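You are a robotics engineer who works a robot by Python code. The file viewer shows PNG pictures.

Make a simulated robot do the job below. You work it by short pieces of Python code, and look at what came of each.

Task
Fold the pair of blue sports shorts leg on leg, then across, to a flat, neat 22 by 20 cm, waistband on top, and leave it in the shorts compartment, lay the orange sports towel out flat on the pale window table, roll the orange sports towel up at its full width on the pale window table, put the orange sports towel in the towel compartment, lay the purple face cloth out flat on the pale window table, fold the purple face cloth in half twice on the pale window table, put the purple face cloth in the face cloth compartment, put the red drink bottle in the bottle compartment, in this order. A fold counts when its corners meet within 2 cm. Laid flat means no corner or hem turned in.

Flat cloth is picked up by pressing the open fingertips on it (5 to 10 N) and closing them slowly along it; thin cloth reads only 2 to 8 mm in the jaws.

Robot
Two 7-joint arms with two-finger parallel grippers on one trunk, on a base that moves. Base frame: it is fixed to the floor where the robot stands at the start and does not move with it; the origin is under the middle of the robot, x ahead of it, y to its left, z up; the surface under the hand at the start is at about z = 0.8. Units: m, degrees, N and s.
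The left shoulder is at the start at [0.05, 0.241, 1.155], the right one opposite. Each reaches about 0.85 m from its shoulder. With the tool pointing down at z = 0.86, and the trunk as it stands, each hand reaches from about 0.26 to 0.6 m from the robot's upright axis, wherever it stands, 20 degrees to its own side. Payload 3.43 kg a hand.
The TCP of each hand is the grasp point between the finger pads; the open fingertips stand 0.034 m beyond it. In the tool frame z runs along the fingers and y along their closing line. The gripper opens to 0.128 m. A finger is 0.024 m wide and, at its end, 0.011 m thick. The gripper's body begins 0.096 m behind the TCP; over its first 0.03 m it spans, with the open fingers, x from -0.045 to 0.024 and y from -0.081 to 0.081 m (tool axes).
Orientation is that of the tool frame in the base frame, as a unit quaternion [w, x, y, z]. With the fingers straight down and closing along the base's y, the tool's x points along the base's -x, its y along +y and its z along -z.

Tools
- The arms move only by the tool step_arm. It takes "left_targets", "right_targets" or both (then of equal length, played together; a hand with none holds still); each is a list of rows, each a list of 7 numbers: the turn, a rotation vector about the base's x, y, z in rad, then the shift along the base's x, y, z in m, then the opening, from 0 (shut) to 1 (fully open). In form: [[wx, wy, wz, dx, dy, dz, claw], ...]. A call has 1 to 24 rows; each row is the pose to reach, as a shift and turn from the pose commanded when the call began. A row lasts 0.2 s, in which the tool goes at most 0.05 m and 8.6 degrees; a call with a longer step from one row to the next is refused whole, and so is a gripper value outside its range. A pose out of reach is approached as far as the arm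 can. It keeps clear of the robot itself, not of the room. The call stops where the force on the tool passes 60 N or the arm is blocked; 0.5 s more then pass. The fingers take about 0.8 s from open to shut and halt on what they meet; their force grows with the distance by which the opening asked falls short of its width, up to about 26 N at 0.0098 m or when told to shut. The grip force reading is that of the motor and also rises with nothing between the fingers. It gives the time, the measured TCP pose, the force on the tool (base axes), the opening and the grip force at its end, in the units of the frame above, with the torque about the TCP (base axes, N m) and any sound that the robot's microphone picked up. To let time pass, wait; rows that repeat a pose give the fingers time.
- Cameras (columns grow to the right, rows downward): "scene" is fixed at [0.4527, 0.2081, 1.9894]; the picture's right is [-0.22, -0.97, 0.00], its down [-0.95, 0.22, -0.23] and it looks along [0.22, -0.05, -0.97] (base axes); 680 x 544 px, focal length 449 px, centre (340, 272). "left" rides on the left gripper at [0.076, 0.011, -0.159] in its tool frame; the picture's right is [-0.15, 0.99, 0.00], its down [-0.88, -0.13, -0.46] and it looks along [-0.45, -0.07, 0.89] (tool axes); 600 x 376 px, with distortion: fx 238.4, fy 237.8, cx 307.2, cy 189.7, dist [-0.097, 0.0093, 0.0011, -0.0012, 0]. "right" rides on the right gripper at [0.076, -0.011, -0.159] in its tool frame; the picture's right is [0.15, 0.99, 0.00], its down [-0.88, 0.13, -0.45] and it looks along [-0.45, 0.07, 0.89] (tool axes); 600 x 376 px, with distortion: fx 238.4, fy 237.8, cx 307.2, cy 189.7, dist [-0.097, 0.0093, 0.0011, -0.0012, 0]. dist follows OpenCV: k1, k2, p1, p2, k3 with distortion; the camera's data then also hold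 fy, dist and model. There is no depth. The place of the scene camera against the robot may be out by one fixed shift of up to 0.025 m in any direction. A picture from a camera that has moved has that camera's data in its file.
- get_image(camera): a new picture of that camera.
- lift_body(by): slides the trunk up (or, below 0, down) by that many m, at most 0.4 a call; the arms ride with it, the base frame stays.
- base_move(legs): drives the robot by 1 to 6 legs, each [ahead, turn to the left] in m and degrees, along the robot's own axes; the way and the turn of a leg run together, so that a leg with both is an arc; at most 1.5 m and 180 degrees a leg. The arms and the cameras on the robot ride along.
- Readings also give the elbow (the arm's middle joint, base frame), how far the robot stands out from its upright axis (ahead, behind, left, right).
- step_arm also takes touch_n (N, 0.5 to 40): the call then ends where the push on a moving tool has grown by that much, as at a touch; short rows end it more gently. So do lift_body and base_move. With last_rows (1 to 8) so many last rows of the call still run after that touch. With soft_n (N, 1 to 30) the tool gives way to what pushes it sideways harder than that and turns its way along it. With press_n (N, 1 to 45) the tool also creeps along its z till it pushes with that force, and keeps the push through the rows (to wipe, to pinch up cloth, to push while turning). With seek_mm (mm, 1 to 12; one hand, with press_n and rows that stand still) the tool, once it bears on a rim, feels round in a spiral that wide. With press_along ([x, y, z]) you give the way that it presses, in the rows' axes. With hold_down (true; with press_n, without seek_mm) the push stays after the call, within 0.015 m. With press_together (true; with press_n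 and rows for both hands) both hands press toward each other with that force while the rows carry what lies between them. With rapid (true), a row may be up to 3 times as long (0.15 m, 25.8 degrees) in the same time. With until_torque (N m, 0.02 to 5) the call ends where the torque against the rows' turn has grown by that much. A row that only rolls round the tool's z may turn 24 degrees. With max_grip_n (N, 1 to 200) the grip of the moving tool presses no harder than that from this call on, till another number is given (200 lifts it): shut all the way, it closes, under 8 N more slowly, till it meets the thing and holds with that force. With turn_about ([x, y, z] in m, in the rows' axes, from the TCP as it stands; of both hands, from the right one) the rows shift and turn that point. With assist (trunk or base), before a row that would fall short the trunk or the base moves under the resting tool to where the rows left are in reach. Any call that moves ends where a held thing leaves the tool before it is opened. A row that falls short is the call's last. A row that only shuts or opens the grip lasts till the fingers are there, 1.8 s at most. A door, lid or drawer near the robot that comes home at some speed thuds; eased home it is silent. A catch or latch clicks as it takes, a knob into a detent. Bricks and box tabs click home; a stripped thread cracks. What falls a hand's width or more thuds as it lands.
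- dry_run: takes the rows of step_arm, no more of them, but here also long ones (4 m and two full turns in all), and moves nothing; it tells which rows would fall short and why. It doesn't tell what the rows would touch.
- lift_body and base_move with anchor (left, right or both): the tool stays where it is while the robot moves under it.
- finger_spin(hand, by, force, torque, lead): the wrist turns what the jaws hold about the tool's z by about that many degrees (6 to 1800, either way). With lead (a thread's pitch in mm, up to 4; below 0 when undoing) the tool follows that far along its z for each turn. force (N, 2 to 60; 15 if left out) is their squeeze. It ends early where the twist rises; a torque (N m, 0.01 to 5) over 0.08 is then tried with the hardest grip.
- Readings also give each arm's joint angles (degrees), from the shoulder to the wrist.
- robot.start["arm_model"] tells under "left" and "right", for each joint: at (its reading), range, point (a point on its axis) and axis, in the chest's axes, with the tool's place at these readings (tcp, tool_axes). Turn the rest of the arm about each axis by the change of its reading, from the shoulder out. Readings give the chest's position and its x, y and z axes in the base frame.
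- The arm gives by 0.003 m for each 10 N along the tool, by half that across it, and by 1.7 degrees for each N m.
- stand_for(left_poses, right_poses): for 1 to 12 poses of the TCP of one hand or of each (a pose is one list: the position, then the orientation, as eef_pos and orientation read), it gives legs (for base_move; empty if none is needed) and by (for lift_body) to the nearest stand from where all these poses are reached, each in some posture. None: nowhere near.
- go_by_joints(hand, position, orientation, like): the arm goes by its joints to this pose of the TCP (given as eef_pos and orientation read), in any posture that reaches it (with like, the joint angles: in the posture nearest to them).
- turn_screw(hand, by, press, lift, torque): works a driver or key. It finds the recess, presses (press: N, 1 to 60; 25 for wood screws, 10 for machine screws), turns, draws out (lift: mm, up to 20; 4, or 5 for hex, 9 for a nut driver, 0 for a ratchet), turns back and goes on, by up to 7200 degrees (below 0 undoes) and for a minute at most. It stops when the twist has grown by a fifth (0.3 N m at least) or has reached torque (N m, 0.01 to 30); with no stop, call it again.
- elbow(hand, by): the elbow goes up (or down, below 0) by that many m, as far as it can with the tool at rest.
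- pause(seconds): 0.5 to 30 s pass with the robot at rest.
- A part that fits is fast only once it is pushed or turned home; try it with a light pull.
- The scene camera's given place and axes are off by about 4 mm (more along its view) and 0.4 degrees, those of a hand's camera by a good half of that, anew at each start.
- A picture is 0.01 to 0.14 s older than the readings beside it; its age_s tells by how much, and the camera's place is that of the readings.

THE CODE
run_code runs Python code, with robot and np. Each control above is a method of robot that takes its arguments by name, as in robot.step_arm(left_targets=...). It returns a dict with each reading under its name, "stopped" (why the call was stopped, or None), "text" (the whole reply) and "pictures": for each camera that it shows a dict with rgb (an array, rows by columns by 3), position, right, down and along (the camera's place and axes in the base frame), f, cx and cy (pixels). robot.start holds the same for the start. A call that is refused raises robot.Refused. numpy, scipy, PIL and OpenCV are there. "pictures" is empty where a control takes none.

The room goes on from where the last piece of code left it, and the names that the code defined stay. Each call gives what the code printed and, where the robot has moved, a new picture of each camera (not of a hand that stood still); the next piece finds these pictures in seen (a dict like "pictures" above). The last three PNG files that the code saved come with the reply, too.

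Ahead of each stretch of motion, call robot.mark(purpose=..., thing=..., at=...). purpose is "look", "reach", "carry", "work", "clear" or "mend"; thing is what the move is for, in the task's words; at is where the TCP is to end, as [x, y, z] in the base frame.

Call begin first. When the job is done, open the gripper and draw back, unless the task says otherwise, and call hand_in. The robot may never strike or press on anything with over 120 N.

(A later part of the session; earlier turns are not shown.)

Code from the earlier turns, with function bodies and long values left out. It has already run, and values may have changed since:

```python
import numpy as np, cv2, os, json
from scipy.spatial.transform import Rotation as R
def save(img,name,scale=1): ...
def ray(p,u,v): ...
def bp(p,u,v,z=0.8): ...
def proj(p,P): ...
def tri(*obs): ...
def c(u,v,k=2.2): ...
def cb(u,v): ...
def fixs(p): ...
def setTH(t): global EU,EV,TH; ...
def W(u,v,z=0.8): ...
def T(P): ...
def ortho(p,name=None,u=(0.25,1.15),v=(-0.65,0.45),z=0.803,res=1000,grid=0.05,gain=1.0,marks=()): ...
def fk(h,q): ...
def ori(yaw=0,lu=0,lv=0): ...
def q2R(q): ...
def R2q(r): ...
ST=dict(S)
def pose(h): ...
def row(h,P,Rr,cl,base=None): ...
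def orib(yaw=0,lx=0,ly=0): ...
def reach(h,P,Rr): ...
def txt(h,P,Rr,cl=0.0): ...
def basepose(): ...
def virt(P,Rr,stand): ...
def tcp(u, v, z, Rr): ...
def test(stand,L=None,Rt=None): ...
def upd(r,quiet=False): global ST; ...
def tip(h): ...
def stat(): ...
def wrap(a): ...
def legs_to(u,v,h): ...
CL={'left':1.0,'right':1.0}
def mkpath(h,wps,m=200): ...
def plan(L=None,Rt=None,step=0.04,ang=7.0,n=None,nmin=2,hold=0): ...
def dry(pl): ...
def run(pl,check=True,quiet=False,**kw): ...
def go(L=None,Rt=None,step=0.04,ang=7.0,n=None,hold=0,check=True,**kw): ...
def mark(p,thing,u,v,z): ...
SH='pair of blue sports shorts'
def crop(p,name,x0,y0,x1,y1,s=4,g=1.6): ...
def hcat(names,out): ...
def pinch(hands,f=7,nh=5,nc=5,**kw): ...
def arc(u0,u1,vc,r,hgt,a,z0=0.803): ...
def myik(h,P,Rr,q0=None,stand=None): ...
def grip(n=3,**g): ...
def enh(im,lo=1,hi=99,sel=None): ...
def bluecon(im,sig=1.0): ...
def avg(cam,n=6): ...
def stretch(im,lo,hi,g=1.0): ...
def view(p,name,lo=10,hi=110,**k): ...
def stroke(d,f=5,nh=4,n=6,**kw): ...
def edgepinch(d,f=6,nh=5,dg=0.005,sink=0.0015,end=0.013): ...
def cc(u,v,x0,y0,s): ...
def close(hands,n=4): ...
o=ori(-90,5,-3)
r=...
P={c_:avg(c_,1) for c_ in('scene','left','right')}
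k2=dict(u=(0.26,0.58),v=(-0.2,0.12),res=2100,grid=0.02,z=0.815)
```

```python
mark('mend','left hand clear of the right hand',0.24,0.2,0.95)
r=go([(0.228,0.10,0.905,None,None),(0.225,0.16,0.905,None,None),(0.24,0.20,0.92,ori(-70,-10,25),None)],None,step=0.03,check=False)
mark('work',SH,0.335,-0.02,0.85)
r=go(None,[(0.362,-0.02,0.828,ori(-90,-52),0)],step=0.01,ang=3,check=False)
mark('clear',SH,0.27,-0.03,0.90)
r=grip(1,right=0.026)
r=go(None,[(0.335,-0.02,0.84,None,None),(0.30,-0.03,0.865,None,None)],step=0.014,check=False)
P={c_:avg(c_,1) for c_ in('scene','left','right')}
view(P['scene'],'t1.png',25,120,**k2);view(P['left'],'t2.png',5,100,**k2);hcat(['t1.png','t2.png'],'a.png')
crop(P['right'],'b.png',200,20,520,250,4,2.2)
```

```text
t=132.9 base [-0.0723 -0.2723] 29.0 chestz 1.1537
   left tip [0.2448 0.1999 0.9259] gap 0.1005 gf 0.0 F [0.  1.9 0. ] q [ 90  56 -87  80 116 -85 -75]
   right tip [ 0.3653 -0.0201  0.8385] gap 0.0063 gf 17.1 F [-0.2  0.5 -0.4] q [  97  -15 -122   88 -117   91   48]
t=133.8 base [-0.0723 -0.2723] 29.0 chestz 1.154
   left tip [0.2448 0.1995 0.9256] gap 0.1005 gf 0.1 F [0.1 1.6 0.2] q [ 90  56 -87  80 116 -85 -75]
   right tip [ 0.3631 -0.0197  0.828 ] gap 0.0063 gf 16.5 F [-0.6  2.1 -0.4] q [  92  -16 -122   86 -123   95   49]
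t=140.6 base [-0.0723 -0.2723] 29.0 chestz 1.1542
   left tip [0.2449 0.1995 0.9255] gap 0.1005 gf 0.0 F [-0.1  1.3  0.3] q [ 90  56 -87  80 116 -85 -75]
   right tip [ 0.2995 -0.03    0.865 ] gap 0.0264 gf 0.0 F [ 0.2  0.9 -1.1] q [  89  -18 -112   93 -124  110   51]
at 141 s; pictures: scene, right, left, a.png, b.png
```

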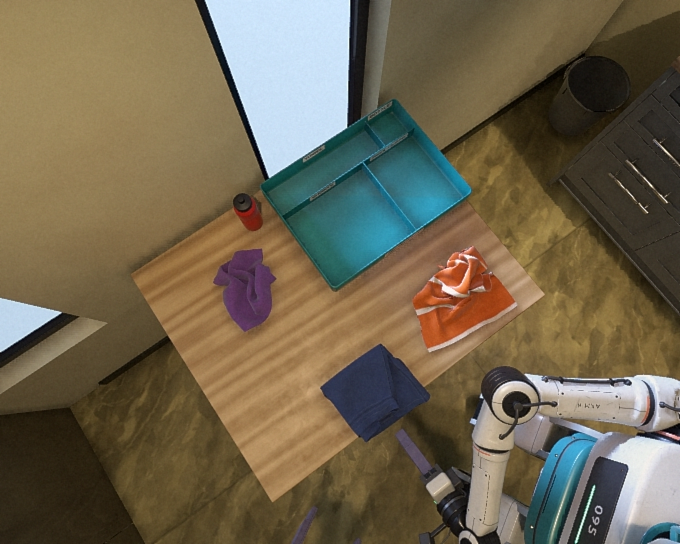

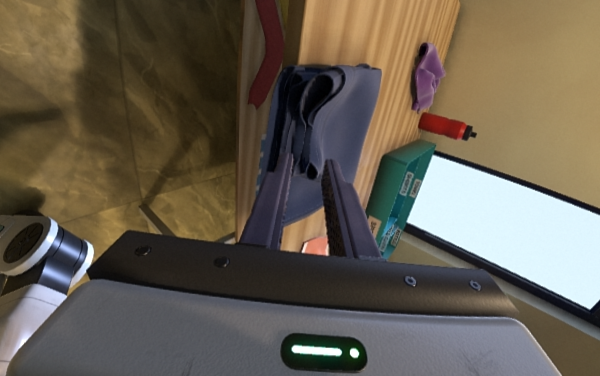

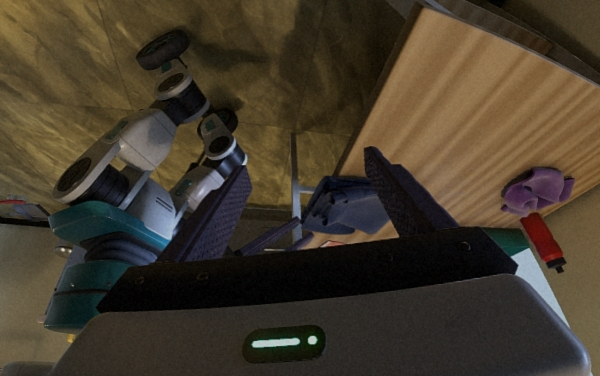

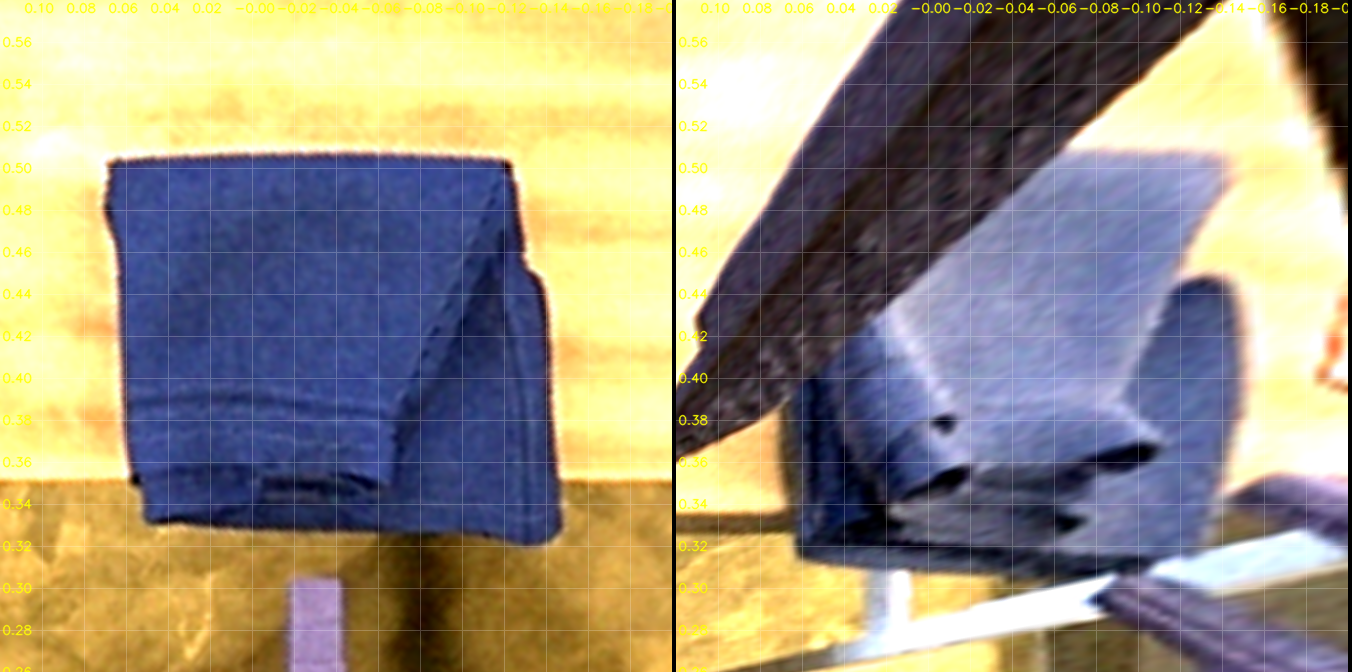

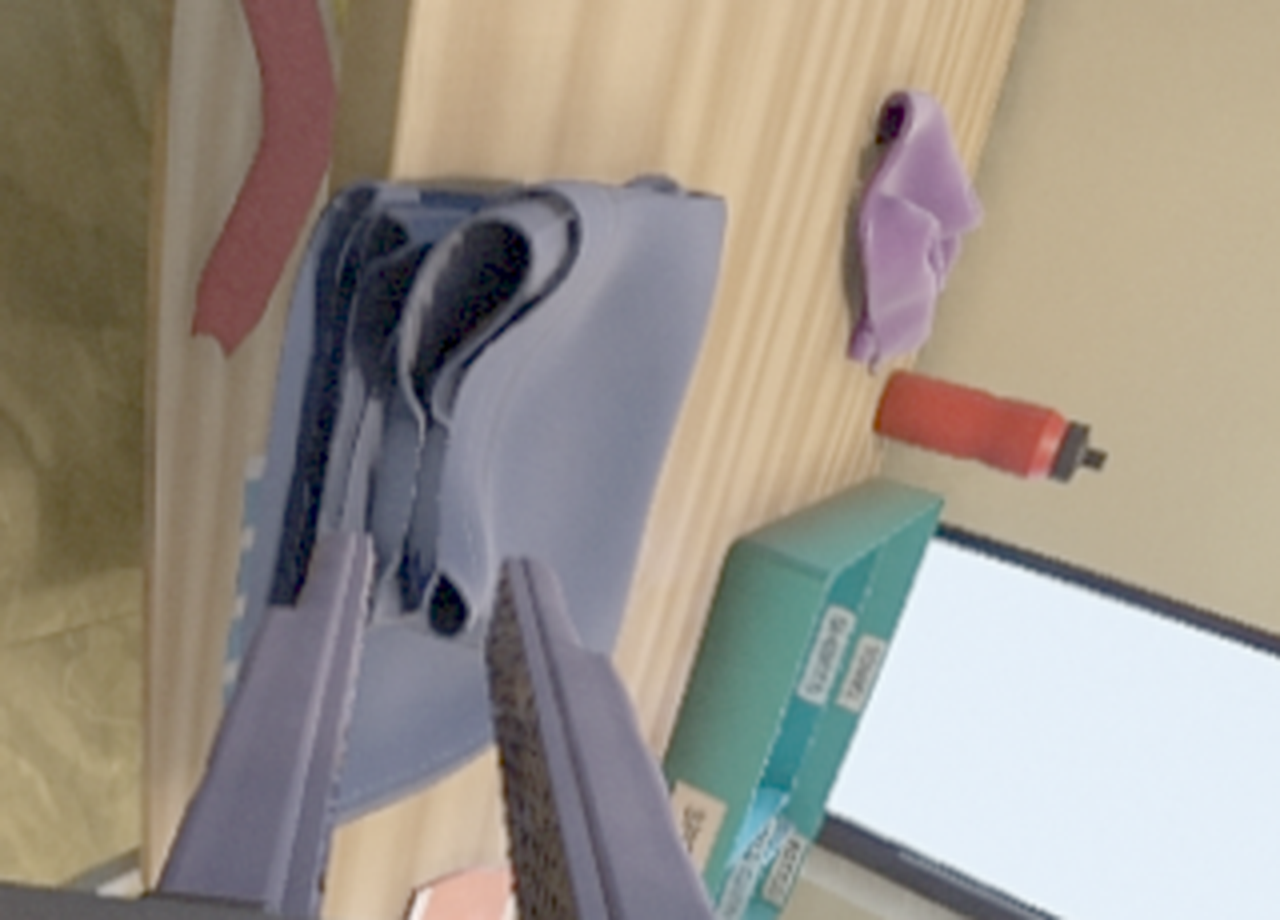

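```python
def spheres(h,P,Rr,gap):
    s=[]
    for sg in(1,-1):
        for z,th in((0.028,0.007),(0.01,0.009),(-0.02,0.012),(-0.05,0.013),(-0.08,0.014)): s.append(([0,sg*(gap/2+th),z],0.014))
    for y in np.linspace(-0.062,0.062,5):
        for x in(-0.026,0.005): s.append(([x,y,-0.112],0.022))
        s.append(([0,y,-0.145],0.028))
    for z in(-0.18,-0.21,-0.24): s.append(([0,0,z],0.052))
    cy=0.011 if h=='left' else -0.011
    s+= [([0.083,cy,-0.17],0.028),([0.055,cy,-0.18],0.015)]
    return Rr.apply(np.array([a for a,b in s]))+P,np.array([b for a,b in s])
def clearance(pl,arms=True):
    n=len(next(iter(pl.values())));m=(9,0);qs={h:None for h in('left','right')};low=9
    for i in list(range(0,n,2))+[n-1]:
        S_={}
        for h in('left','right'):
            P_,R_,c_=pl[h][i] if h in pl else (*pose(h),CL[h])
            a,b=spheres(h,P_,R_,c_*0.128)
            if arms:
                qs[h],e,pts,d=myik(h,P_,R_,qs[h]);w=lambda x:W(*x)
                fa=np.array([w(pts[3]+(pts[5]-pts[3])*t) for t in np.linspace(0,0.85,6)]+[w(pts[1]+(pts[3]-pts[1])*t) for t in(0.4,0.7)])
                a=np.vstack([a,fa]);b=np.r_[b,[0.058,0.05,0.045,0.042,0.042,0.042,0.05,0.05]]
            S_[h]=(a,b)
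        D=np.linalg.norm(S_['left'][0][:,None]-S_['right'][0][None],axis=2)-S_['left'][1][:,None]-S_['right'][1][None]
        if D.min()<m[0]: m=(round(float(D.min()),3),i,tuple(int(x) for x in np.unravel_index(D.argmin(),D.shape)))
    return m
_run0=run
def run(pl,check=True,quiet=False,minc=0.003,**kw):
    if check:
        m=clearance(pl)
        if m[0]<minc: print('NOT RUN: clearance',m);return None
    return _run0(pl,check,quiet,**kw)
def orz(yawz,lean,camside):
    """tool pointing along azimuth yawz (table axes) and leaning by lean from the vertical, closing line in that upright plane; camside +1: camera on the left"""
    return R.from_rotvec([0,0,np.radians(yawz)])*ori(-90*camside,-lean,0)
oL=orz(-5,48,1);oR=orz(12,52,-1)
Lp=[(0.25,0.15,0.92,orz(-25,40,1),0.11),(0.27,0.06,0.885,orz(-12,46,1),0.11),(0.295,-0.005,0.85,oL,0.11),(0.315,-0.007,0.83,oL,0.11)]
Rp=[(0.30,-0.09,0.89,ori(-45,-42,-8),0.06),(0.31,-0.14,0.90,ori(30,-42,-10),0.06),(0.33,-0.13,0.89,orz(12,50,-1),0.06),(0.345,-0.12,0.88,oR,0.06)]
pl_=plan(Lp,Rp);print(len(pl_['left']),dry(pl_),clearance(pl_))
for n,a,b in(('waist loop',(200,478),(524,235)),):
    pass
print(T(P['right']['position']))
def uvz(p,px,v):
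    o,d=ray(p,*px);o=T(o);d=T(d);return o+d*(v-o[1])/d[1]
for n,px,v in(('loop top',(578,230),0.035),('L4 mid',(447,400),-0.005),('side loop top',(470,610),-0.055),('hem bottom',(285,330),0.0),('L1 mid',(372,450),-0.02)):
    print(n,uvz(P['right'],cc(*px,200,20,4),v))
```

```text
31 right hand would fall short: row 23, 24 (row 23: joint 6, 7 at its end (1 is at the shoulder); short by 0.002 m and 51.0 degrees; another posture of the arm reaches the last pose; with assist the robot looks for a place from which the rows are in reach) (0.046, 30, (22, 13))
[0.1406 0.0479 0.9755]
loop top [ 3.8206  0.035  -1.1502]
L4 mid [ 0.3726 -0.005   0.8087]
side loop top [ 0.3516 -0.055   0.8427]
hem bottom [0.3839 0.     0.7278]
L1 mid [ 0.3507 -0.02    0.8009]
at 141 s; pictures: scene
```

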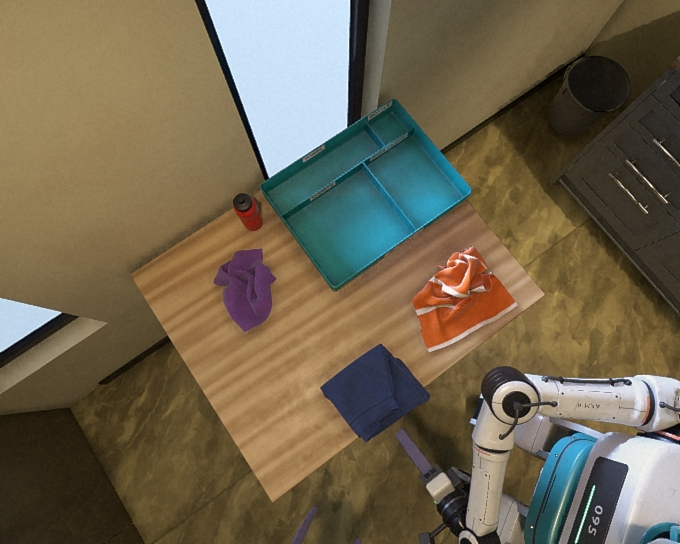

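```python
def atu(p,px,u):
    o,d=ray(p,*px);o=T(o);d=T(d);return o+d*(u-o[0])/d[0]
for n,px,u in(('loop top',(578,230),0.358),('inner loop top',(530,245),0.338),('L4 mid',(447,400),0.357),('side loop top',(470,610),0.35),('hem bottom',(285,330),0.326),('L1 mid',(372,450),0.342),('L2 mid',(415,450),0.35),('fold top',(700,330),0.49)):
    print(n,atu(P['right'],cc(*px,200,20,4),u))
oL=orz(-12,48,1);oR=orz(17,52,1)
Lp=[(0.25,0.15,0.92,orz(-25,40,1),0.11),(0.27,0.06,0.885,orz(-15,46,1),0.11),(0.295,0.0,0.85,oL,0.11),(0.343,-0.01,0.806,oL,0.11)]
Rp=[(0.31,-0.08,0.87,orz(8,52,1),0.06),(0.33,-0.11,0.87,oR,0.06),(0.35,-0.108,0.86,oR,0.06),(0.375,-0.105,0.845,oR,0.06)]
pl_=plan(Lp,Rp);print(len(pl_['left']),dry(pl_),clearance(pl_))
pl_=plan(Lp,Rp[:3]+[(0.343,-0.125,0.803,oR,0.0)]);print(len(pl_['left']),dry(pl_),clearance(pl_))
```

```text
loop top [0.358  0.0472 0.8499]
inner loop top [0.338  0.0423 0.8499]
L4 mid [ 0.357  -0.0014  0.8199]
side loop top [ 0.35   -0.0542  0.8437]
hem bottom [0.326  0.0114 0.7867]
L1 mid [ 0.342  -0.0172  0.8081]
L2 mid [ 0.35   -0.0157  0.8167]
fold top [0.49   0.0204 0.8324]
15 every row is in reach (0.019, 14, (25, 28))
15 every row is in reach (0.03, 12, (19, 28))
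at 141 s; pictures: scene
```

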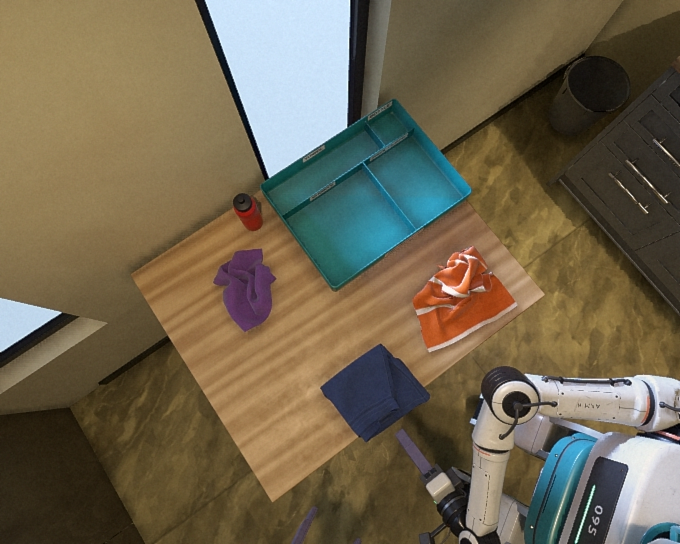

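```python
oL=orz(-12,54,1);oR=orz(17,52,1)
mark('reach',SH,0.315,-0.012,0.815)
Lp=[(0.25,0.14,0.90,orz(-25,42,1),0.11),(0.27,0.05,0.86,orz(-15,52,1),0.11),(0.295,-0.008,0.815,oL,0.11),(0.341,-0.016,0.796,oL,0.11)]
Rp=[(0.31,-0.09,0.87,orz(8,52,1),0.04),(0.33,-0.12,0.87,oR,0.04),(0.35,-0.115,0.86,oR,0.04),(0.375,-0.108,0.852,oR,0.04)]
r=go(Lp,Rp,step=0.03)
P={c_:avg(c_,2) for c_ in('scene','left','right')}
crop(P['left'],'a.png',170,40,470,260,4,2.2);crop(P['right'],'b.png',170,0,470,240,4,2.2)
```

```text
t=144.4 base [-0.0723 -0.2723] 29.0 chestz 1.1543
   left tip [ 0.3409 -0.0158  0.7964] gap 0.1104 gf 0.1 F [0.5 1.9 0.7] q [ 49  46 -85 120  11 -42 -35]
   right tip [ 0.3754 -0.1082  0.8516] gap 0.0402 gf 0.1 F [-2.  -0.1  0.1] q [ 101    3 -128  122 -138   92   53]
at 144 s; pictures: scene, right, left, a.png, b.png
```

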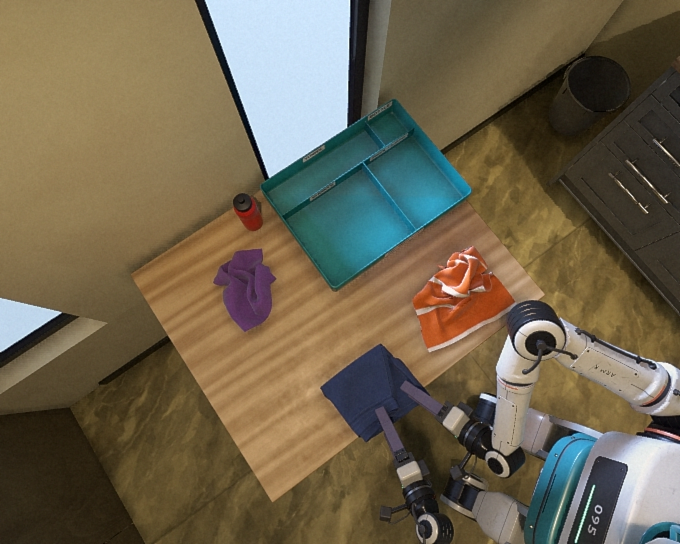

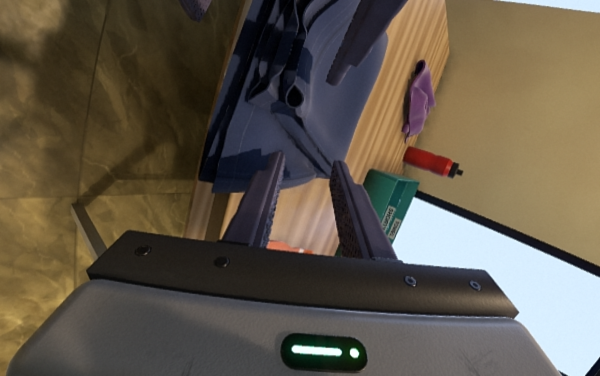

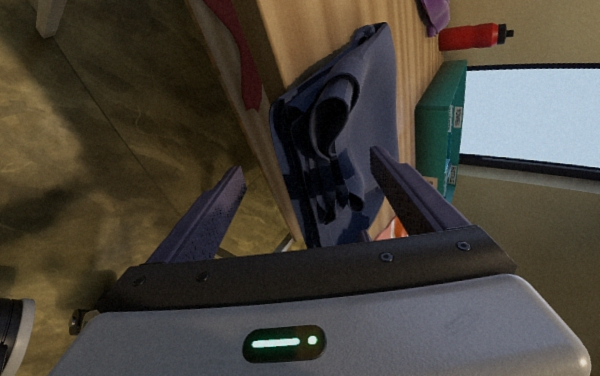

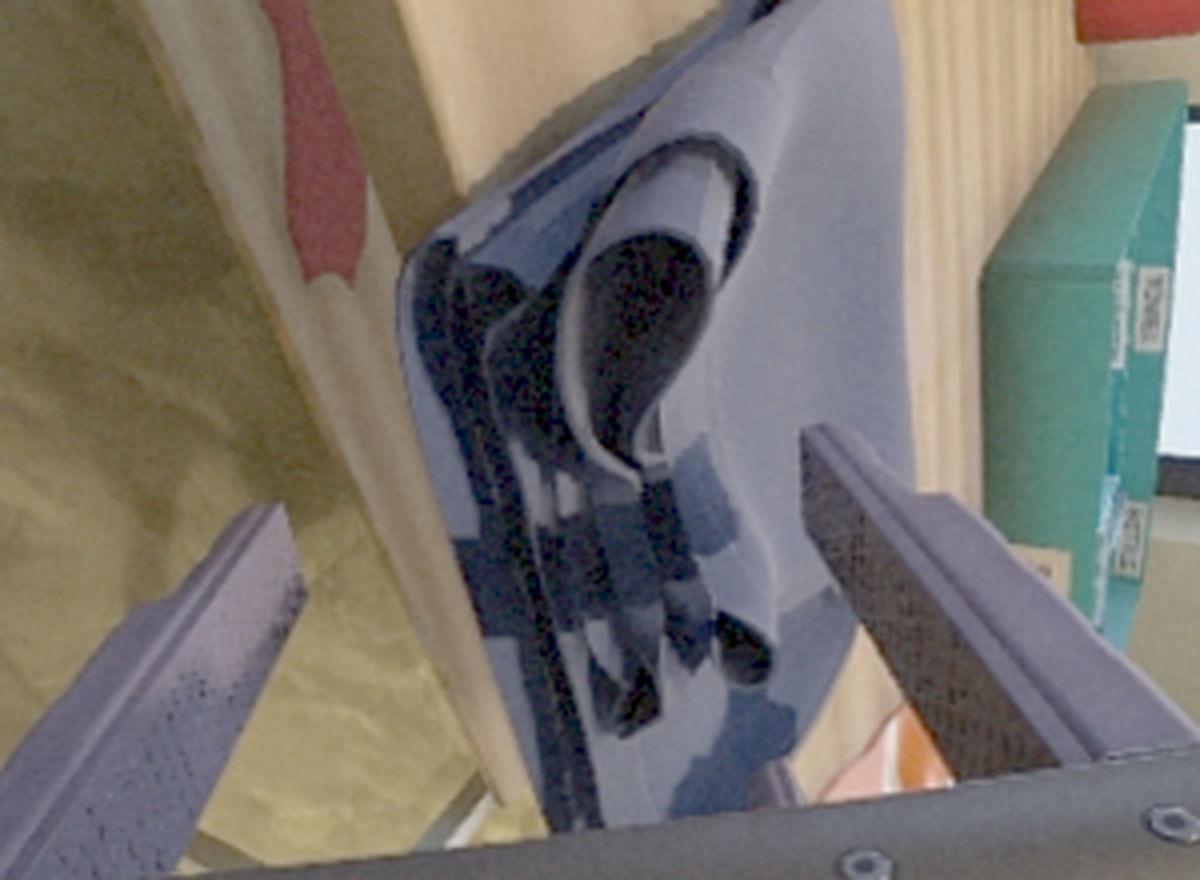

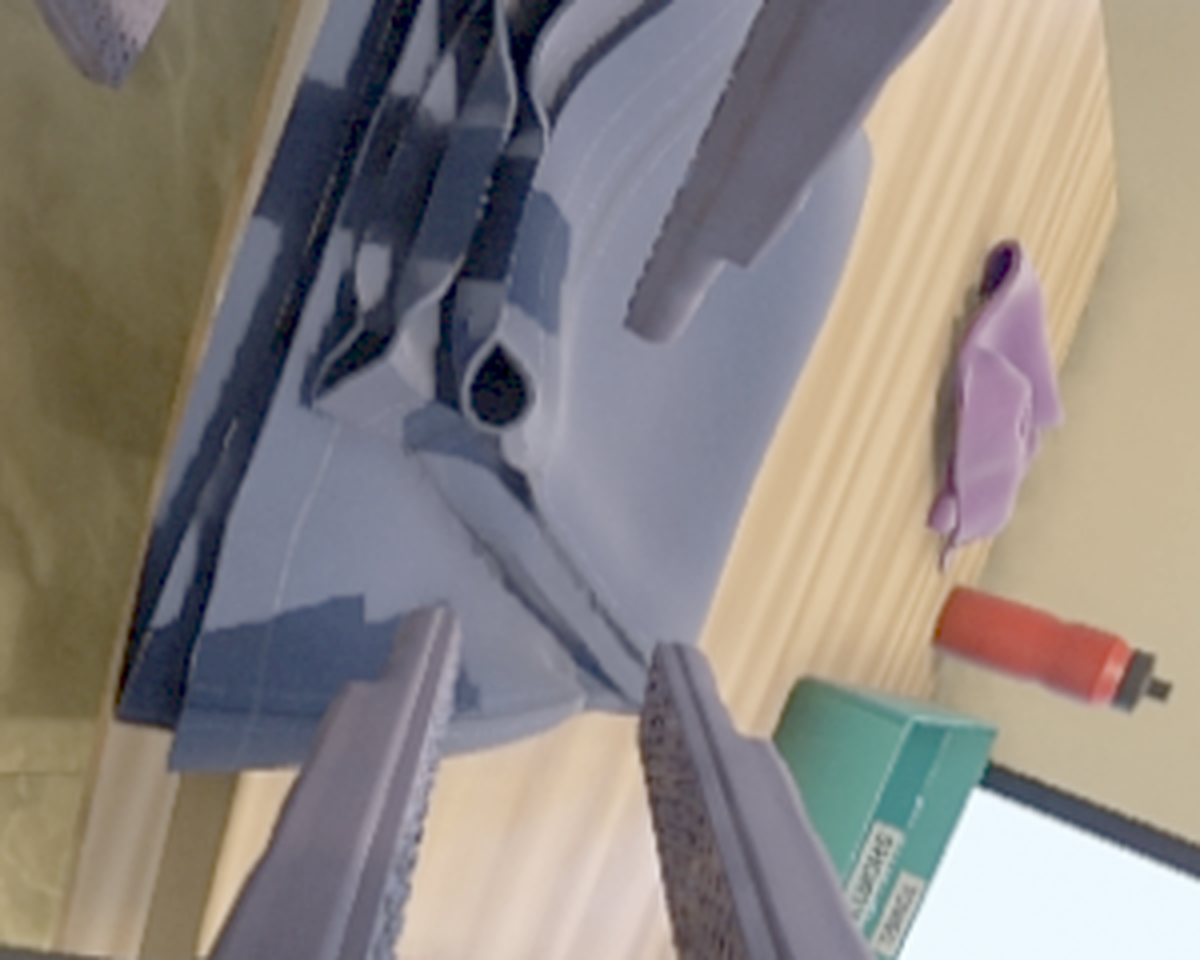

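```python
r=go([(0.341,-0.016,0.798,oL,0.06),(0.341,-0.016,0.802,oL,0.025),(0.341,-0.016,0.804,oL,0.0)],None,n=5,hold=1,check=False)
mark('carry',SH,0.285,-0.012,0.825)
r=go([(0.311,-0.016,0.804,oL,0.0)],None,step=0.008)
P={c_:avg(c_,2) for c_ in('scene','left','right')}
view(P['scene'],'a.png',25,120,**k2)
crop(P['left'],'b.png',170,40,470,260,4,2.2);crop(P['right'],'c.png',120,0,420,240,4,2.2)
```

```text
t=146.6 base [-0.0723 -0.2723] 29.0 chestz 1.1543
   left tip [ 0.3415 -0.0161  0.8068] gap 0.0084 gf 20.6 F [3.1 1.7 3.9] q [ 49  47 -84 121  11 -42 -35]
   right tip [ 0.375  -0.1085  0.8515] gap 0.0402 gf 0.0 F [-2.  -0.2  0.1] q [ 101    3 -128  122 -138   92   53]
t=147.9 base [-0.0723 -0.2723] 29.0 chestz 1.1542
   left tip [ 0.3102 -0.0156  0.8008] gap 0.0078 gf 19.2 F [1.3 2.4 0.3] q [ 47  51 -85 126   9 -44 -34]
   right tip [ 0.3752 -0.1085  0.8517] gap 0.0402 gf 0.1 F [-2.1 -0.   0. ] q [ 101    3 -128  122 -138   92   53]
at 149 s; pictures: scene, left, a.png, b.png, c.png
```

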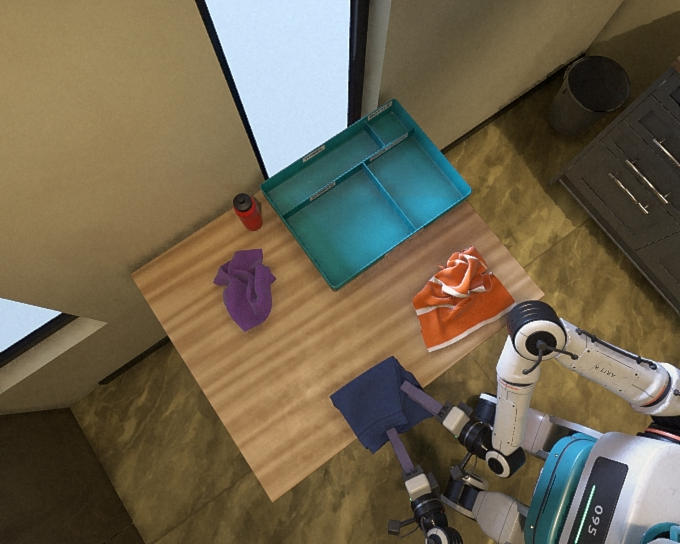

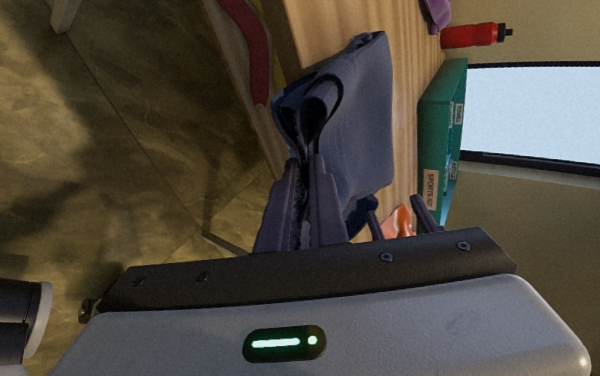

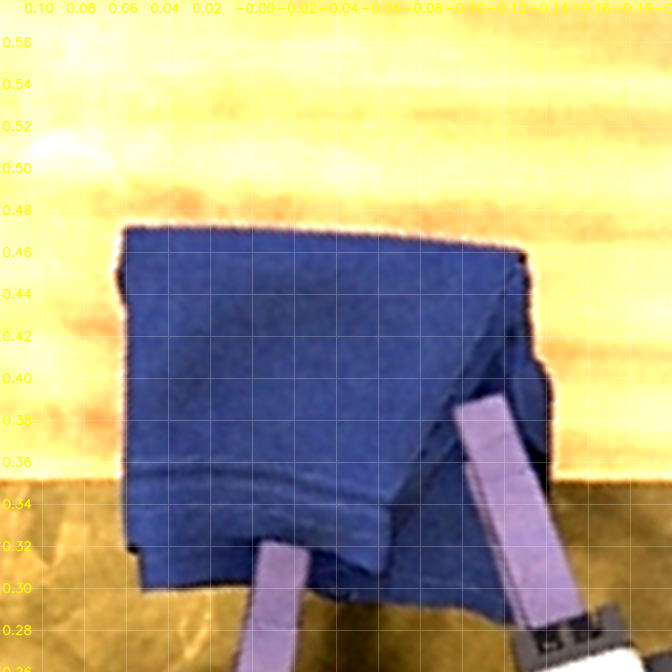

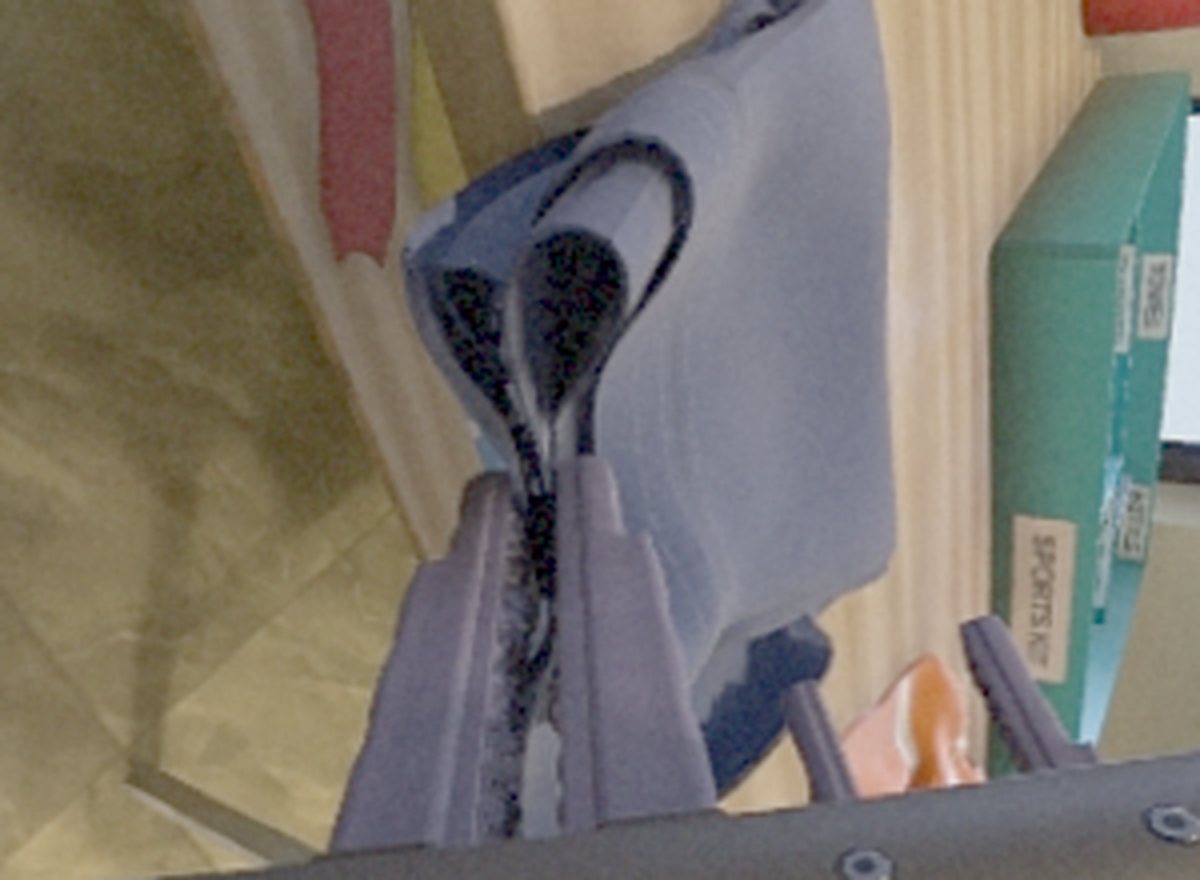

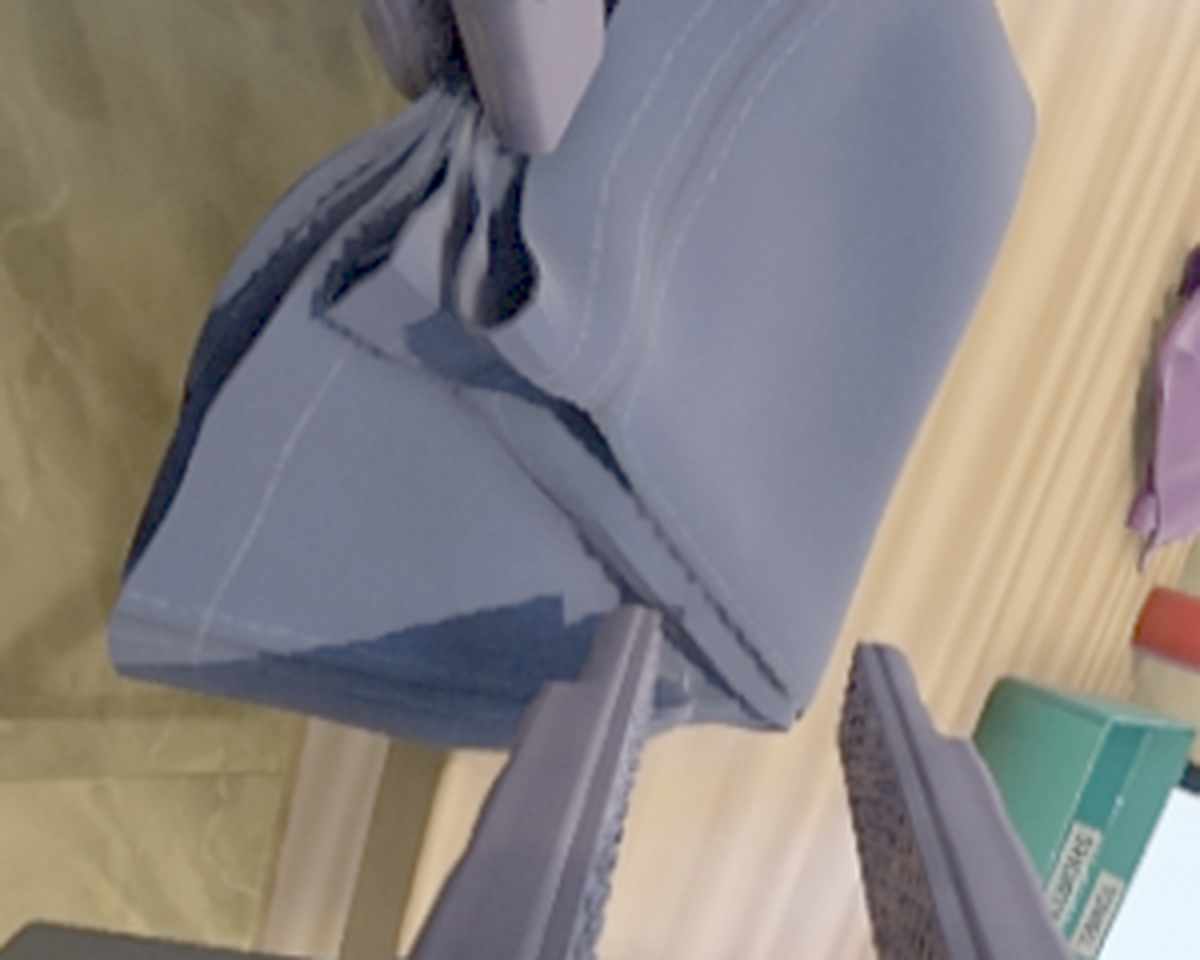

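```python
for n,px,u in(('corner top',(112,660),0.281),('seam',(125,595),0.281),('hem bottom',(185,400),0.292),('hem top',(215,400),0.288)):
    print(n,atu(P['right'],cc(*px,120,0,4),u))
print(T(P['right']['position']))
view(P['scene'],'a.png',25,120,u=(0.24,0.40),v=(-0.2,0.1),res=4000,grid=0.02,z=0.80)
```

```text
corner top [ 0.281  -0.139   0.7736]
seam [ 0.281  -0.126   0.7741]
hem bottom [ 0.292  -0.089   0.7578]
hem top [ 0.288  -0.0867  0.7782]
[ 0.1996 -0.081   0.9606]
at 149 s; pictures: a.png
```

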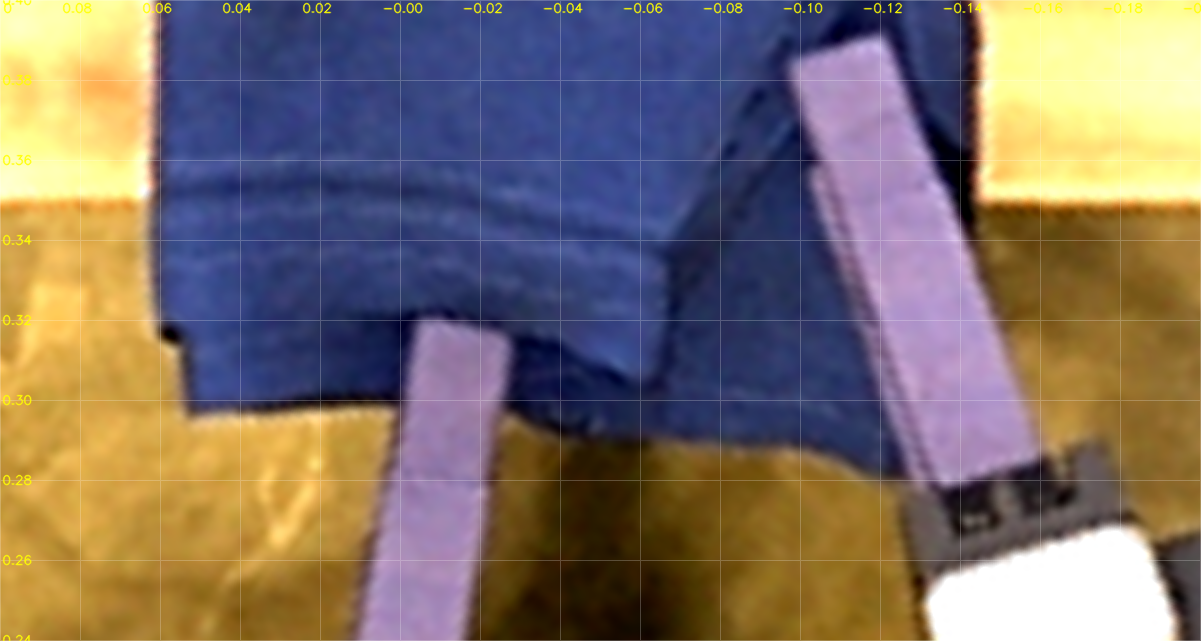

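```python
for lean,yw in((52,17),(60,17),(60,30),(65,35)):
    o=orz(yw,lean,1)
    Rp=[(0.35,-0.17,0.85,o,0.1),(0.325,-0.18,0.80,o,0.1),(0.32,-0.165,0.783,o,0.1),(0.317,-0.118,0.783,o,0.1)]
    pl_=plan(None,Rp);print(lean,yw,dry(pl_),clearance(pl_))
st=(-0.133,-0.306,29)
for lean,yw in((65,17),(70,17)):
    o=orz(yw,lean,1);print(test(st,[(0.33,-0.016,0.80,orz(-12,68,1))],[(0.30,-0.14,0.86,o),(0.26,-0.135,0.79,o),(0.317,-0.118,0.783,o)]))
```

```text
52 17 every row is in reach (0.032, 5, (25, 28))
60 17 right hand would fall short: row 4, 5 (row 4: the arm would meet the robot's body; short by 0.028 m and 0.0 degrees; another posture of the arm reaches the last pose; with assist the robot looks for a place from which the rows are in reach) (0.046, 5, (25, 28))
60 30 right hand would fall short: row 4, 5 (row 4: the arm would meet the robot's body; short by 0.037 m and 0.0 degrees; another posture of the arm reaches the last pose; with assist the robot looks for a place from which the rows are in reach) (0.07, 5, (0, 0))
65 35 right hand would fall short: row 3, 4, 5, 6, 7 (row 3: joint 3, 5 at its end (1 is at the shoulder); short by 0.004 m and 1.0 degrees; the last pose is in reach with the trunk moved by -0.15 m; with assist the robot looks for a place from which the rows are in reach) (0.061, 0, (22, 28))
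Traceback (most recent call last):
  File "code50", line 8, in <module>
    o=orz(yw,lean,1);print(test(st,[(0.33,-0.016,0.80,orz(-12,68,1))],[(0.30,-0.14,0.86,o),(0.26,-0.135,0.79,o),(0.317,-0.118,0.783,o)]))
                           ~~~~^^^^^^^^^^^^^^^^^^^^^^^^^^^^^^^^^^^^^^^^^^^^^^^^^^^^^^^^^^^^^^^^^^^^^^^^^^^^^^^^^^^^^^^^^^^^^^^^^^^^^^^^^
  File "code9", line 16, in test
    return robot.dry_run(**kw)['text']
           ~~~~~~~~~~~~~^^^^^^
Refused: give rows for one hand, or as many for the one as for the other
at 149 s; pictures: scene
```

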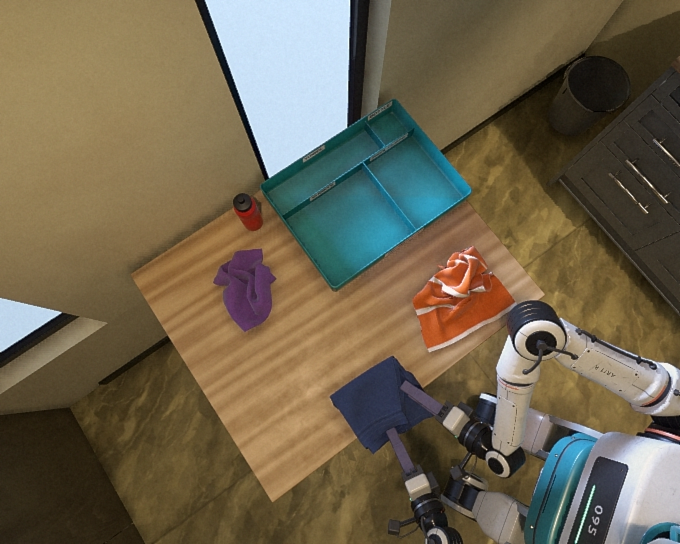

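```python
oR=orz(17,52,1)
mark('reach',SH,0.30,-0.125,0.80)
r=go(None,[(0.35,-0.165,0.85,oR,0.11),(0.328,-0.185,0.80,oR,0.11),(0.325,-0.17,0.783,oR,None),(0.325,-0.117,0.783,oR,None)],step=0.025)
P={c_:avg(c_,2) for c_ in('scene','left','right')}
crop(P['right'],'a.png',170,20,470,250,4,2.2);crop(P['left'],'b.png',170,80,470,270,4,2.2)
```

```text
t=150.7 base [-0.0723 -0.2723] 29.0 chestz 1.1538
   left tip [ 0.3106 -0.0158  0.8008] gap 0.0078 gf 18.9 F [0.5 2.5 0.7] q [ 47  51 -85 126   9 -44 -34]
   right tip [ 0.3249 -0.1167  0.7826] gap 0.1095 gf 0.1 F [-1.1  0.5 -1.1] q [  89   -5 -133  118 -143   98   61]
at 151 s; pictures: scene, right, a.png, b.png
```

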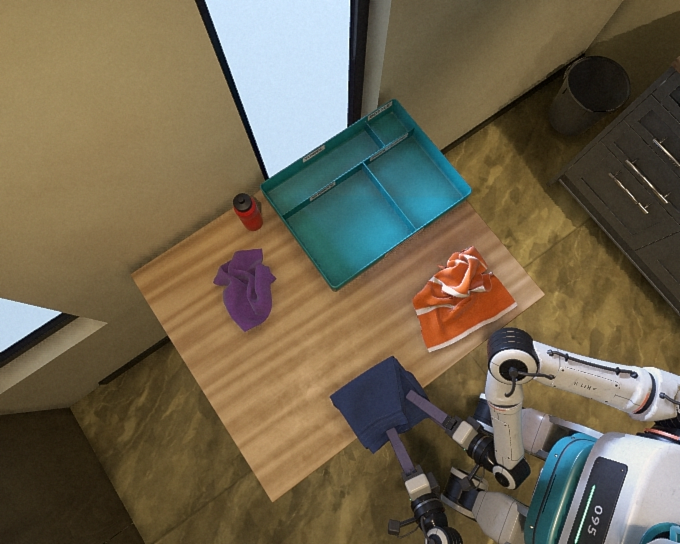

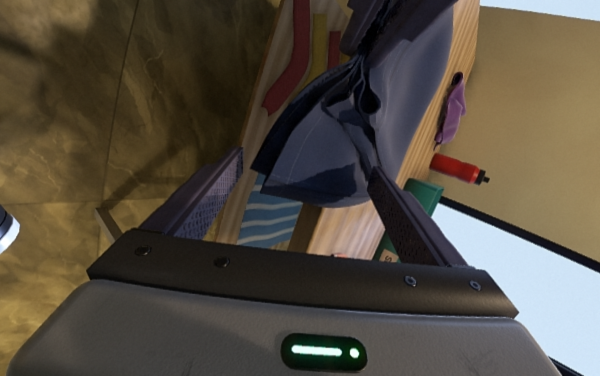

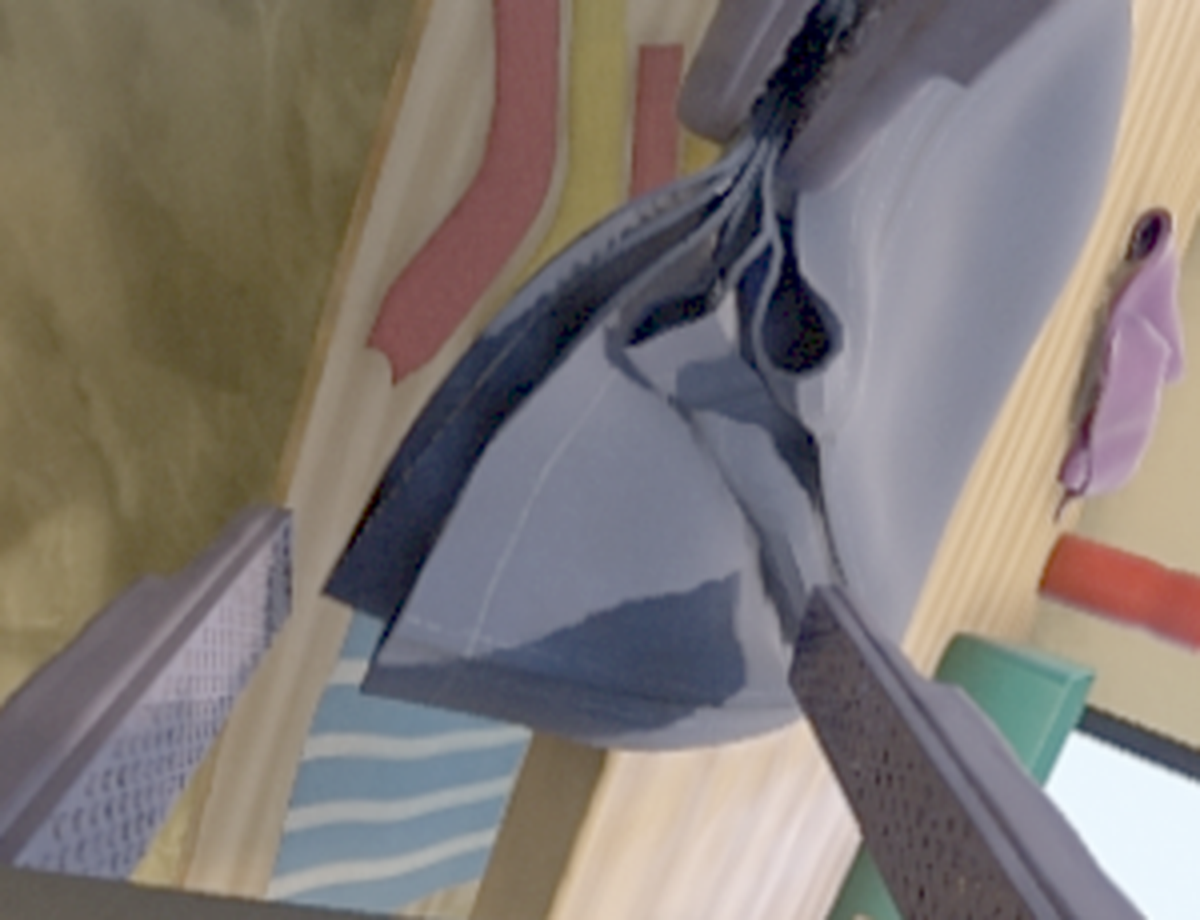

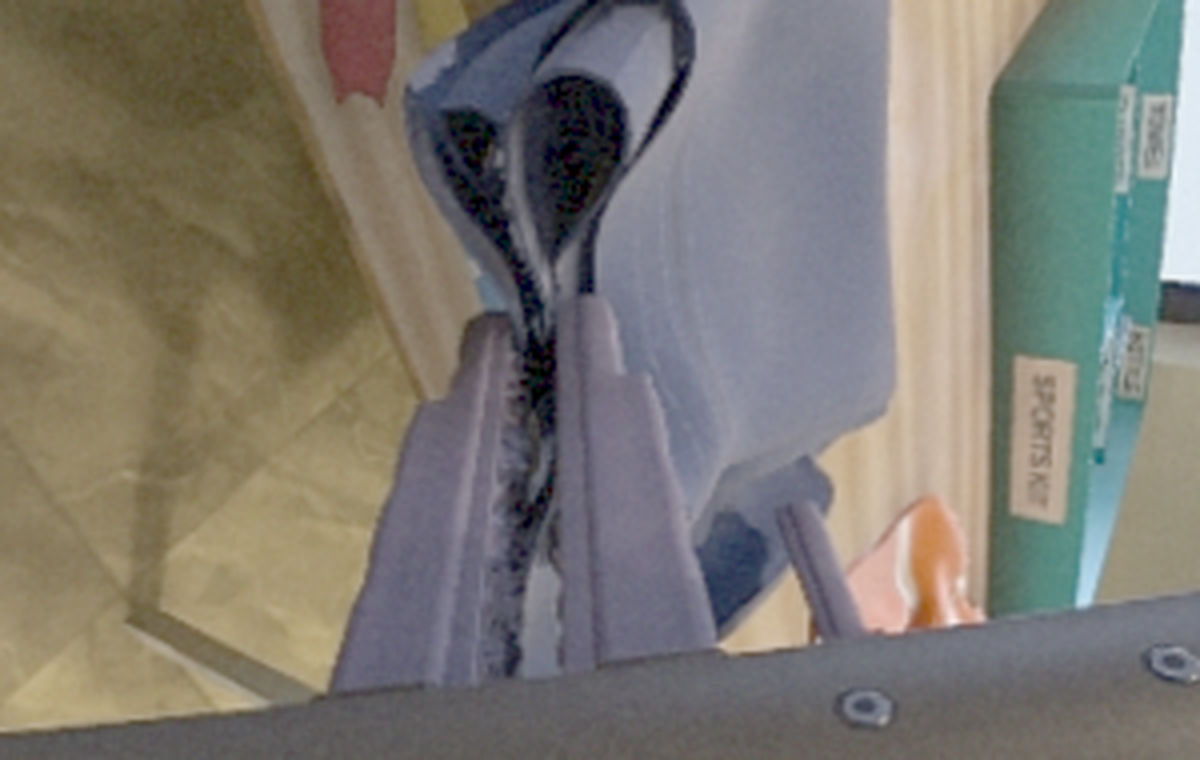

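```python
for n,px in(('bottom corner',(325,593)),('top corner',(362,692)),('seam',(380,640)),('lower tip L',(291,511)),('lower tip R',(291,605))):
    print(n,[atu(P['right'],cc(*px,170,20,4),u) for u in(0.275,0.285,0.295)])
def tips(h):
    p,r=pose(h);g=ST[h+'_finger_gap']/2
    return [T(p+r.apply([x,s*g,0.034])) for s in(1,-1) for x in(0.012,-0.012)]
print(tips('right'))
```

```text
bottom corner [array([ 0.275 , -0.1251,  0.7671]), array([ 0.285, -0.128,  0.757]), array([ 0.295 , -0.1309,  0.747 ])]
top corner [array([ 0.275 , -0.1384,  0.7827]), array([ 0.285 , -0.1424,  0.7739]), array([ 0.295 , -0.1464,  0.7651])]
seam [array([ 0.275 , -0.1282,  0.7832]), array([ 0.285 , -0.1313,  0.7744]), array([ 0.295 , -0.1345,  0.7657])]
lower tip L [array([ 0.275 , -0.1137,  0.7524]), array([ 0.285 , -0.1157,  0.7411]), array([ 0.295 , -0.1177,  0.7299])]
lower tip R [array([ 0.275 , -0.1303,  0.7593]), array([ 0.285 , -0.1336,  0.7486]), array([ 0.295 , -0.137 ,  0.7379])]
[array([ 0.3538, -0.0954,  0.8257]), array([ 0.3608, -0.1183,  0.8257]), array([ 0.2891, -0.1152,  0.7395]), array([ 0.2961, -0.1381,  0.7396])]
at 151 s; pictures: none, as the robot has not moved
```

```python
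mark('reach',SH,0.28,-0.123,0.822)
r=go(None,[(0.3315,-0.109,0.7955,oR,0.09),(0.323,-0.111,0.810,oR,0.064),(0.313,-0.113,0.811,oR,0.036),(0.305,-0.115,0.803,oR,0.0)],n=9,hold=1)
P={c_:avg(c_,2) for c_ in('scene','left','right')}
crop(P['right'],'a.png',170,20,470,250,4,2.2);view(P['scene'],'b.png',25,120,**k2)
```

```text
t=153.4 base [-0.0723 -0.2723] 29.0 chestz 1.1538
   left tip [ 0.3105 -0.0156  0.8007] gap 0.0078 gf 19.2 F [0.3 2.7 0.6] q [ 47  51 -85 126   9 -44 -34]
   right tip [ 0.305  -0.115   0.8029] gap 0.0051 gf 17.8 F [-1.3 -0.2  0.9] q [  90   -7 -130  120 -140  102   62]
at 153 s; pictures: scene, right, a.png, b.png
```

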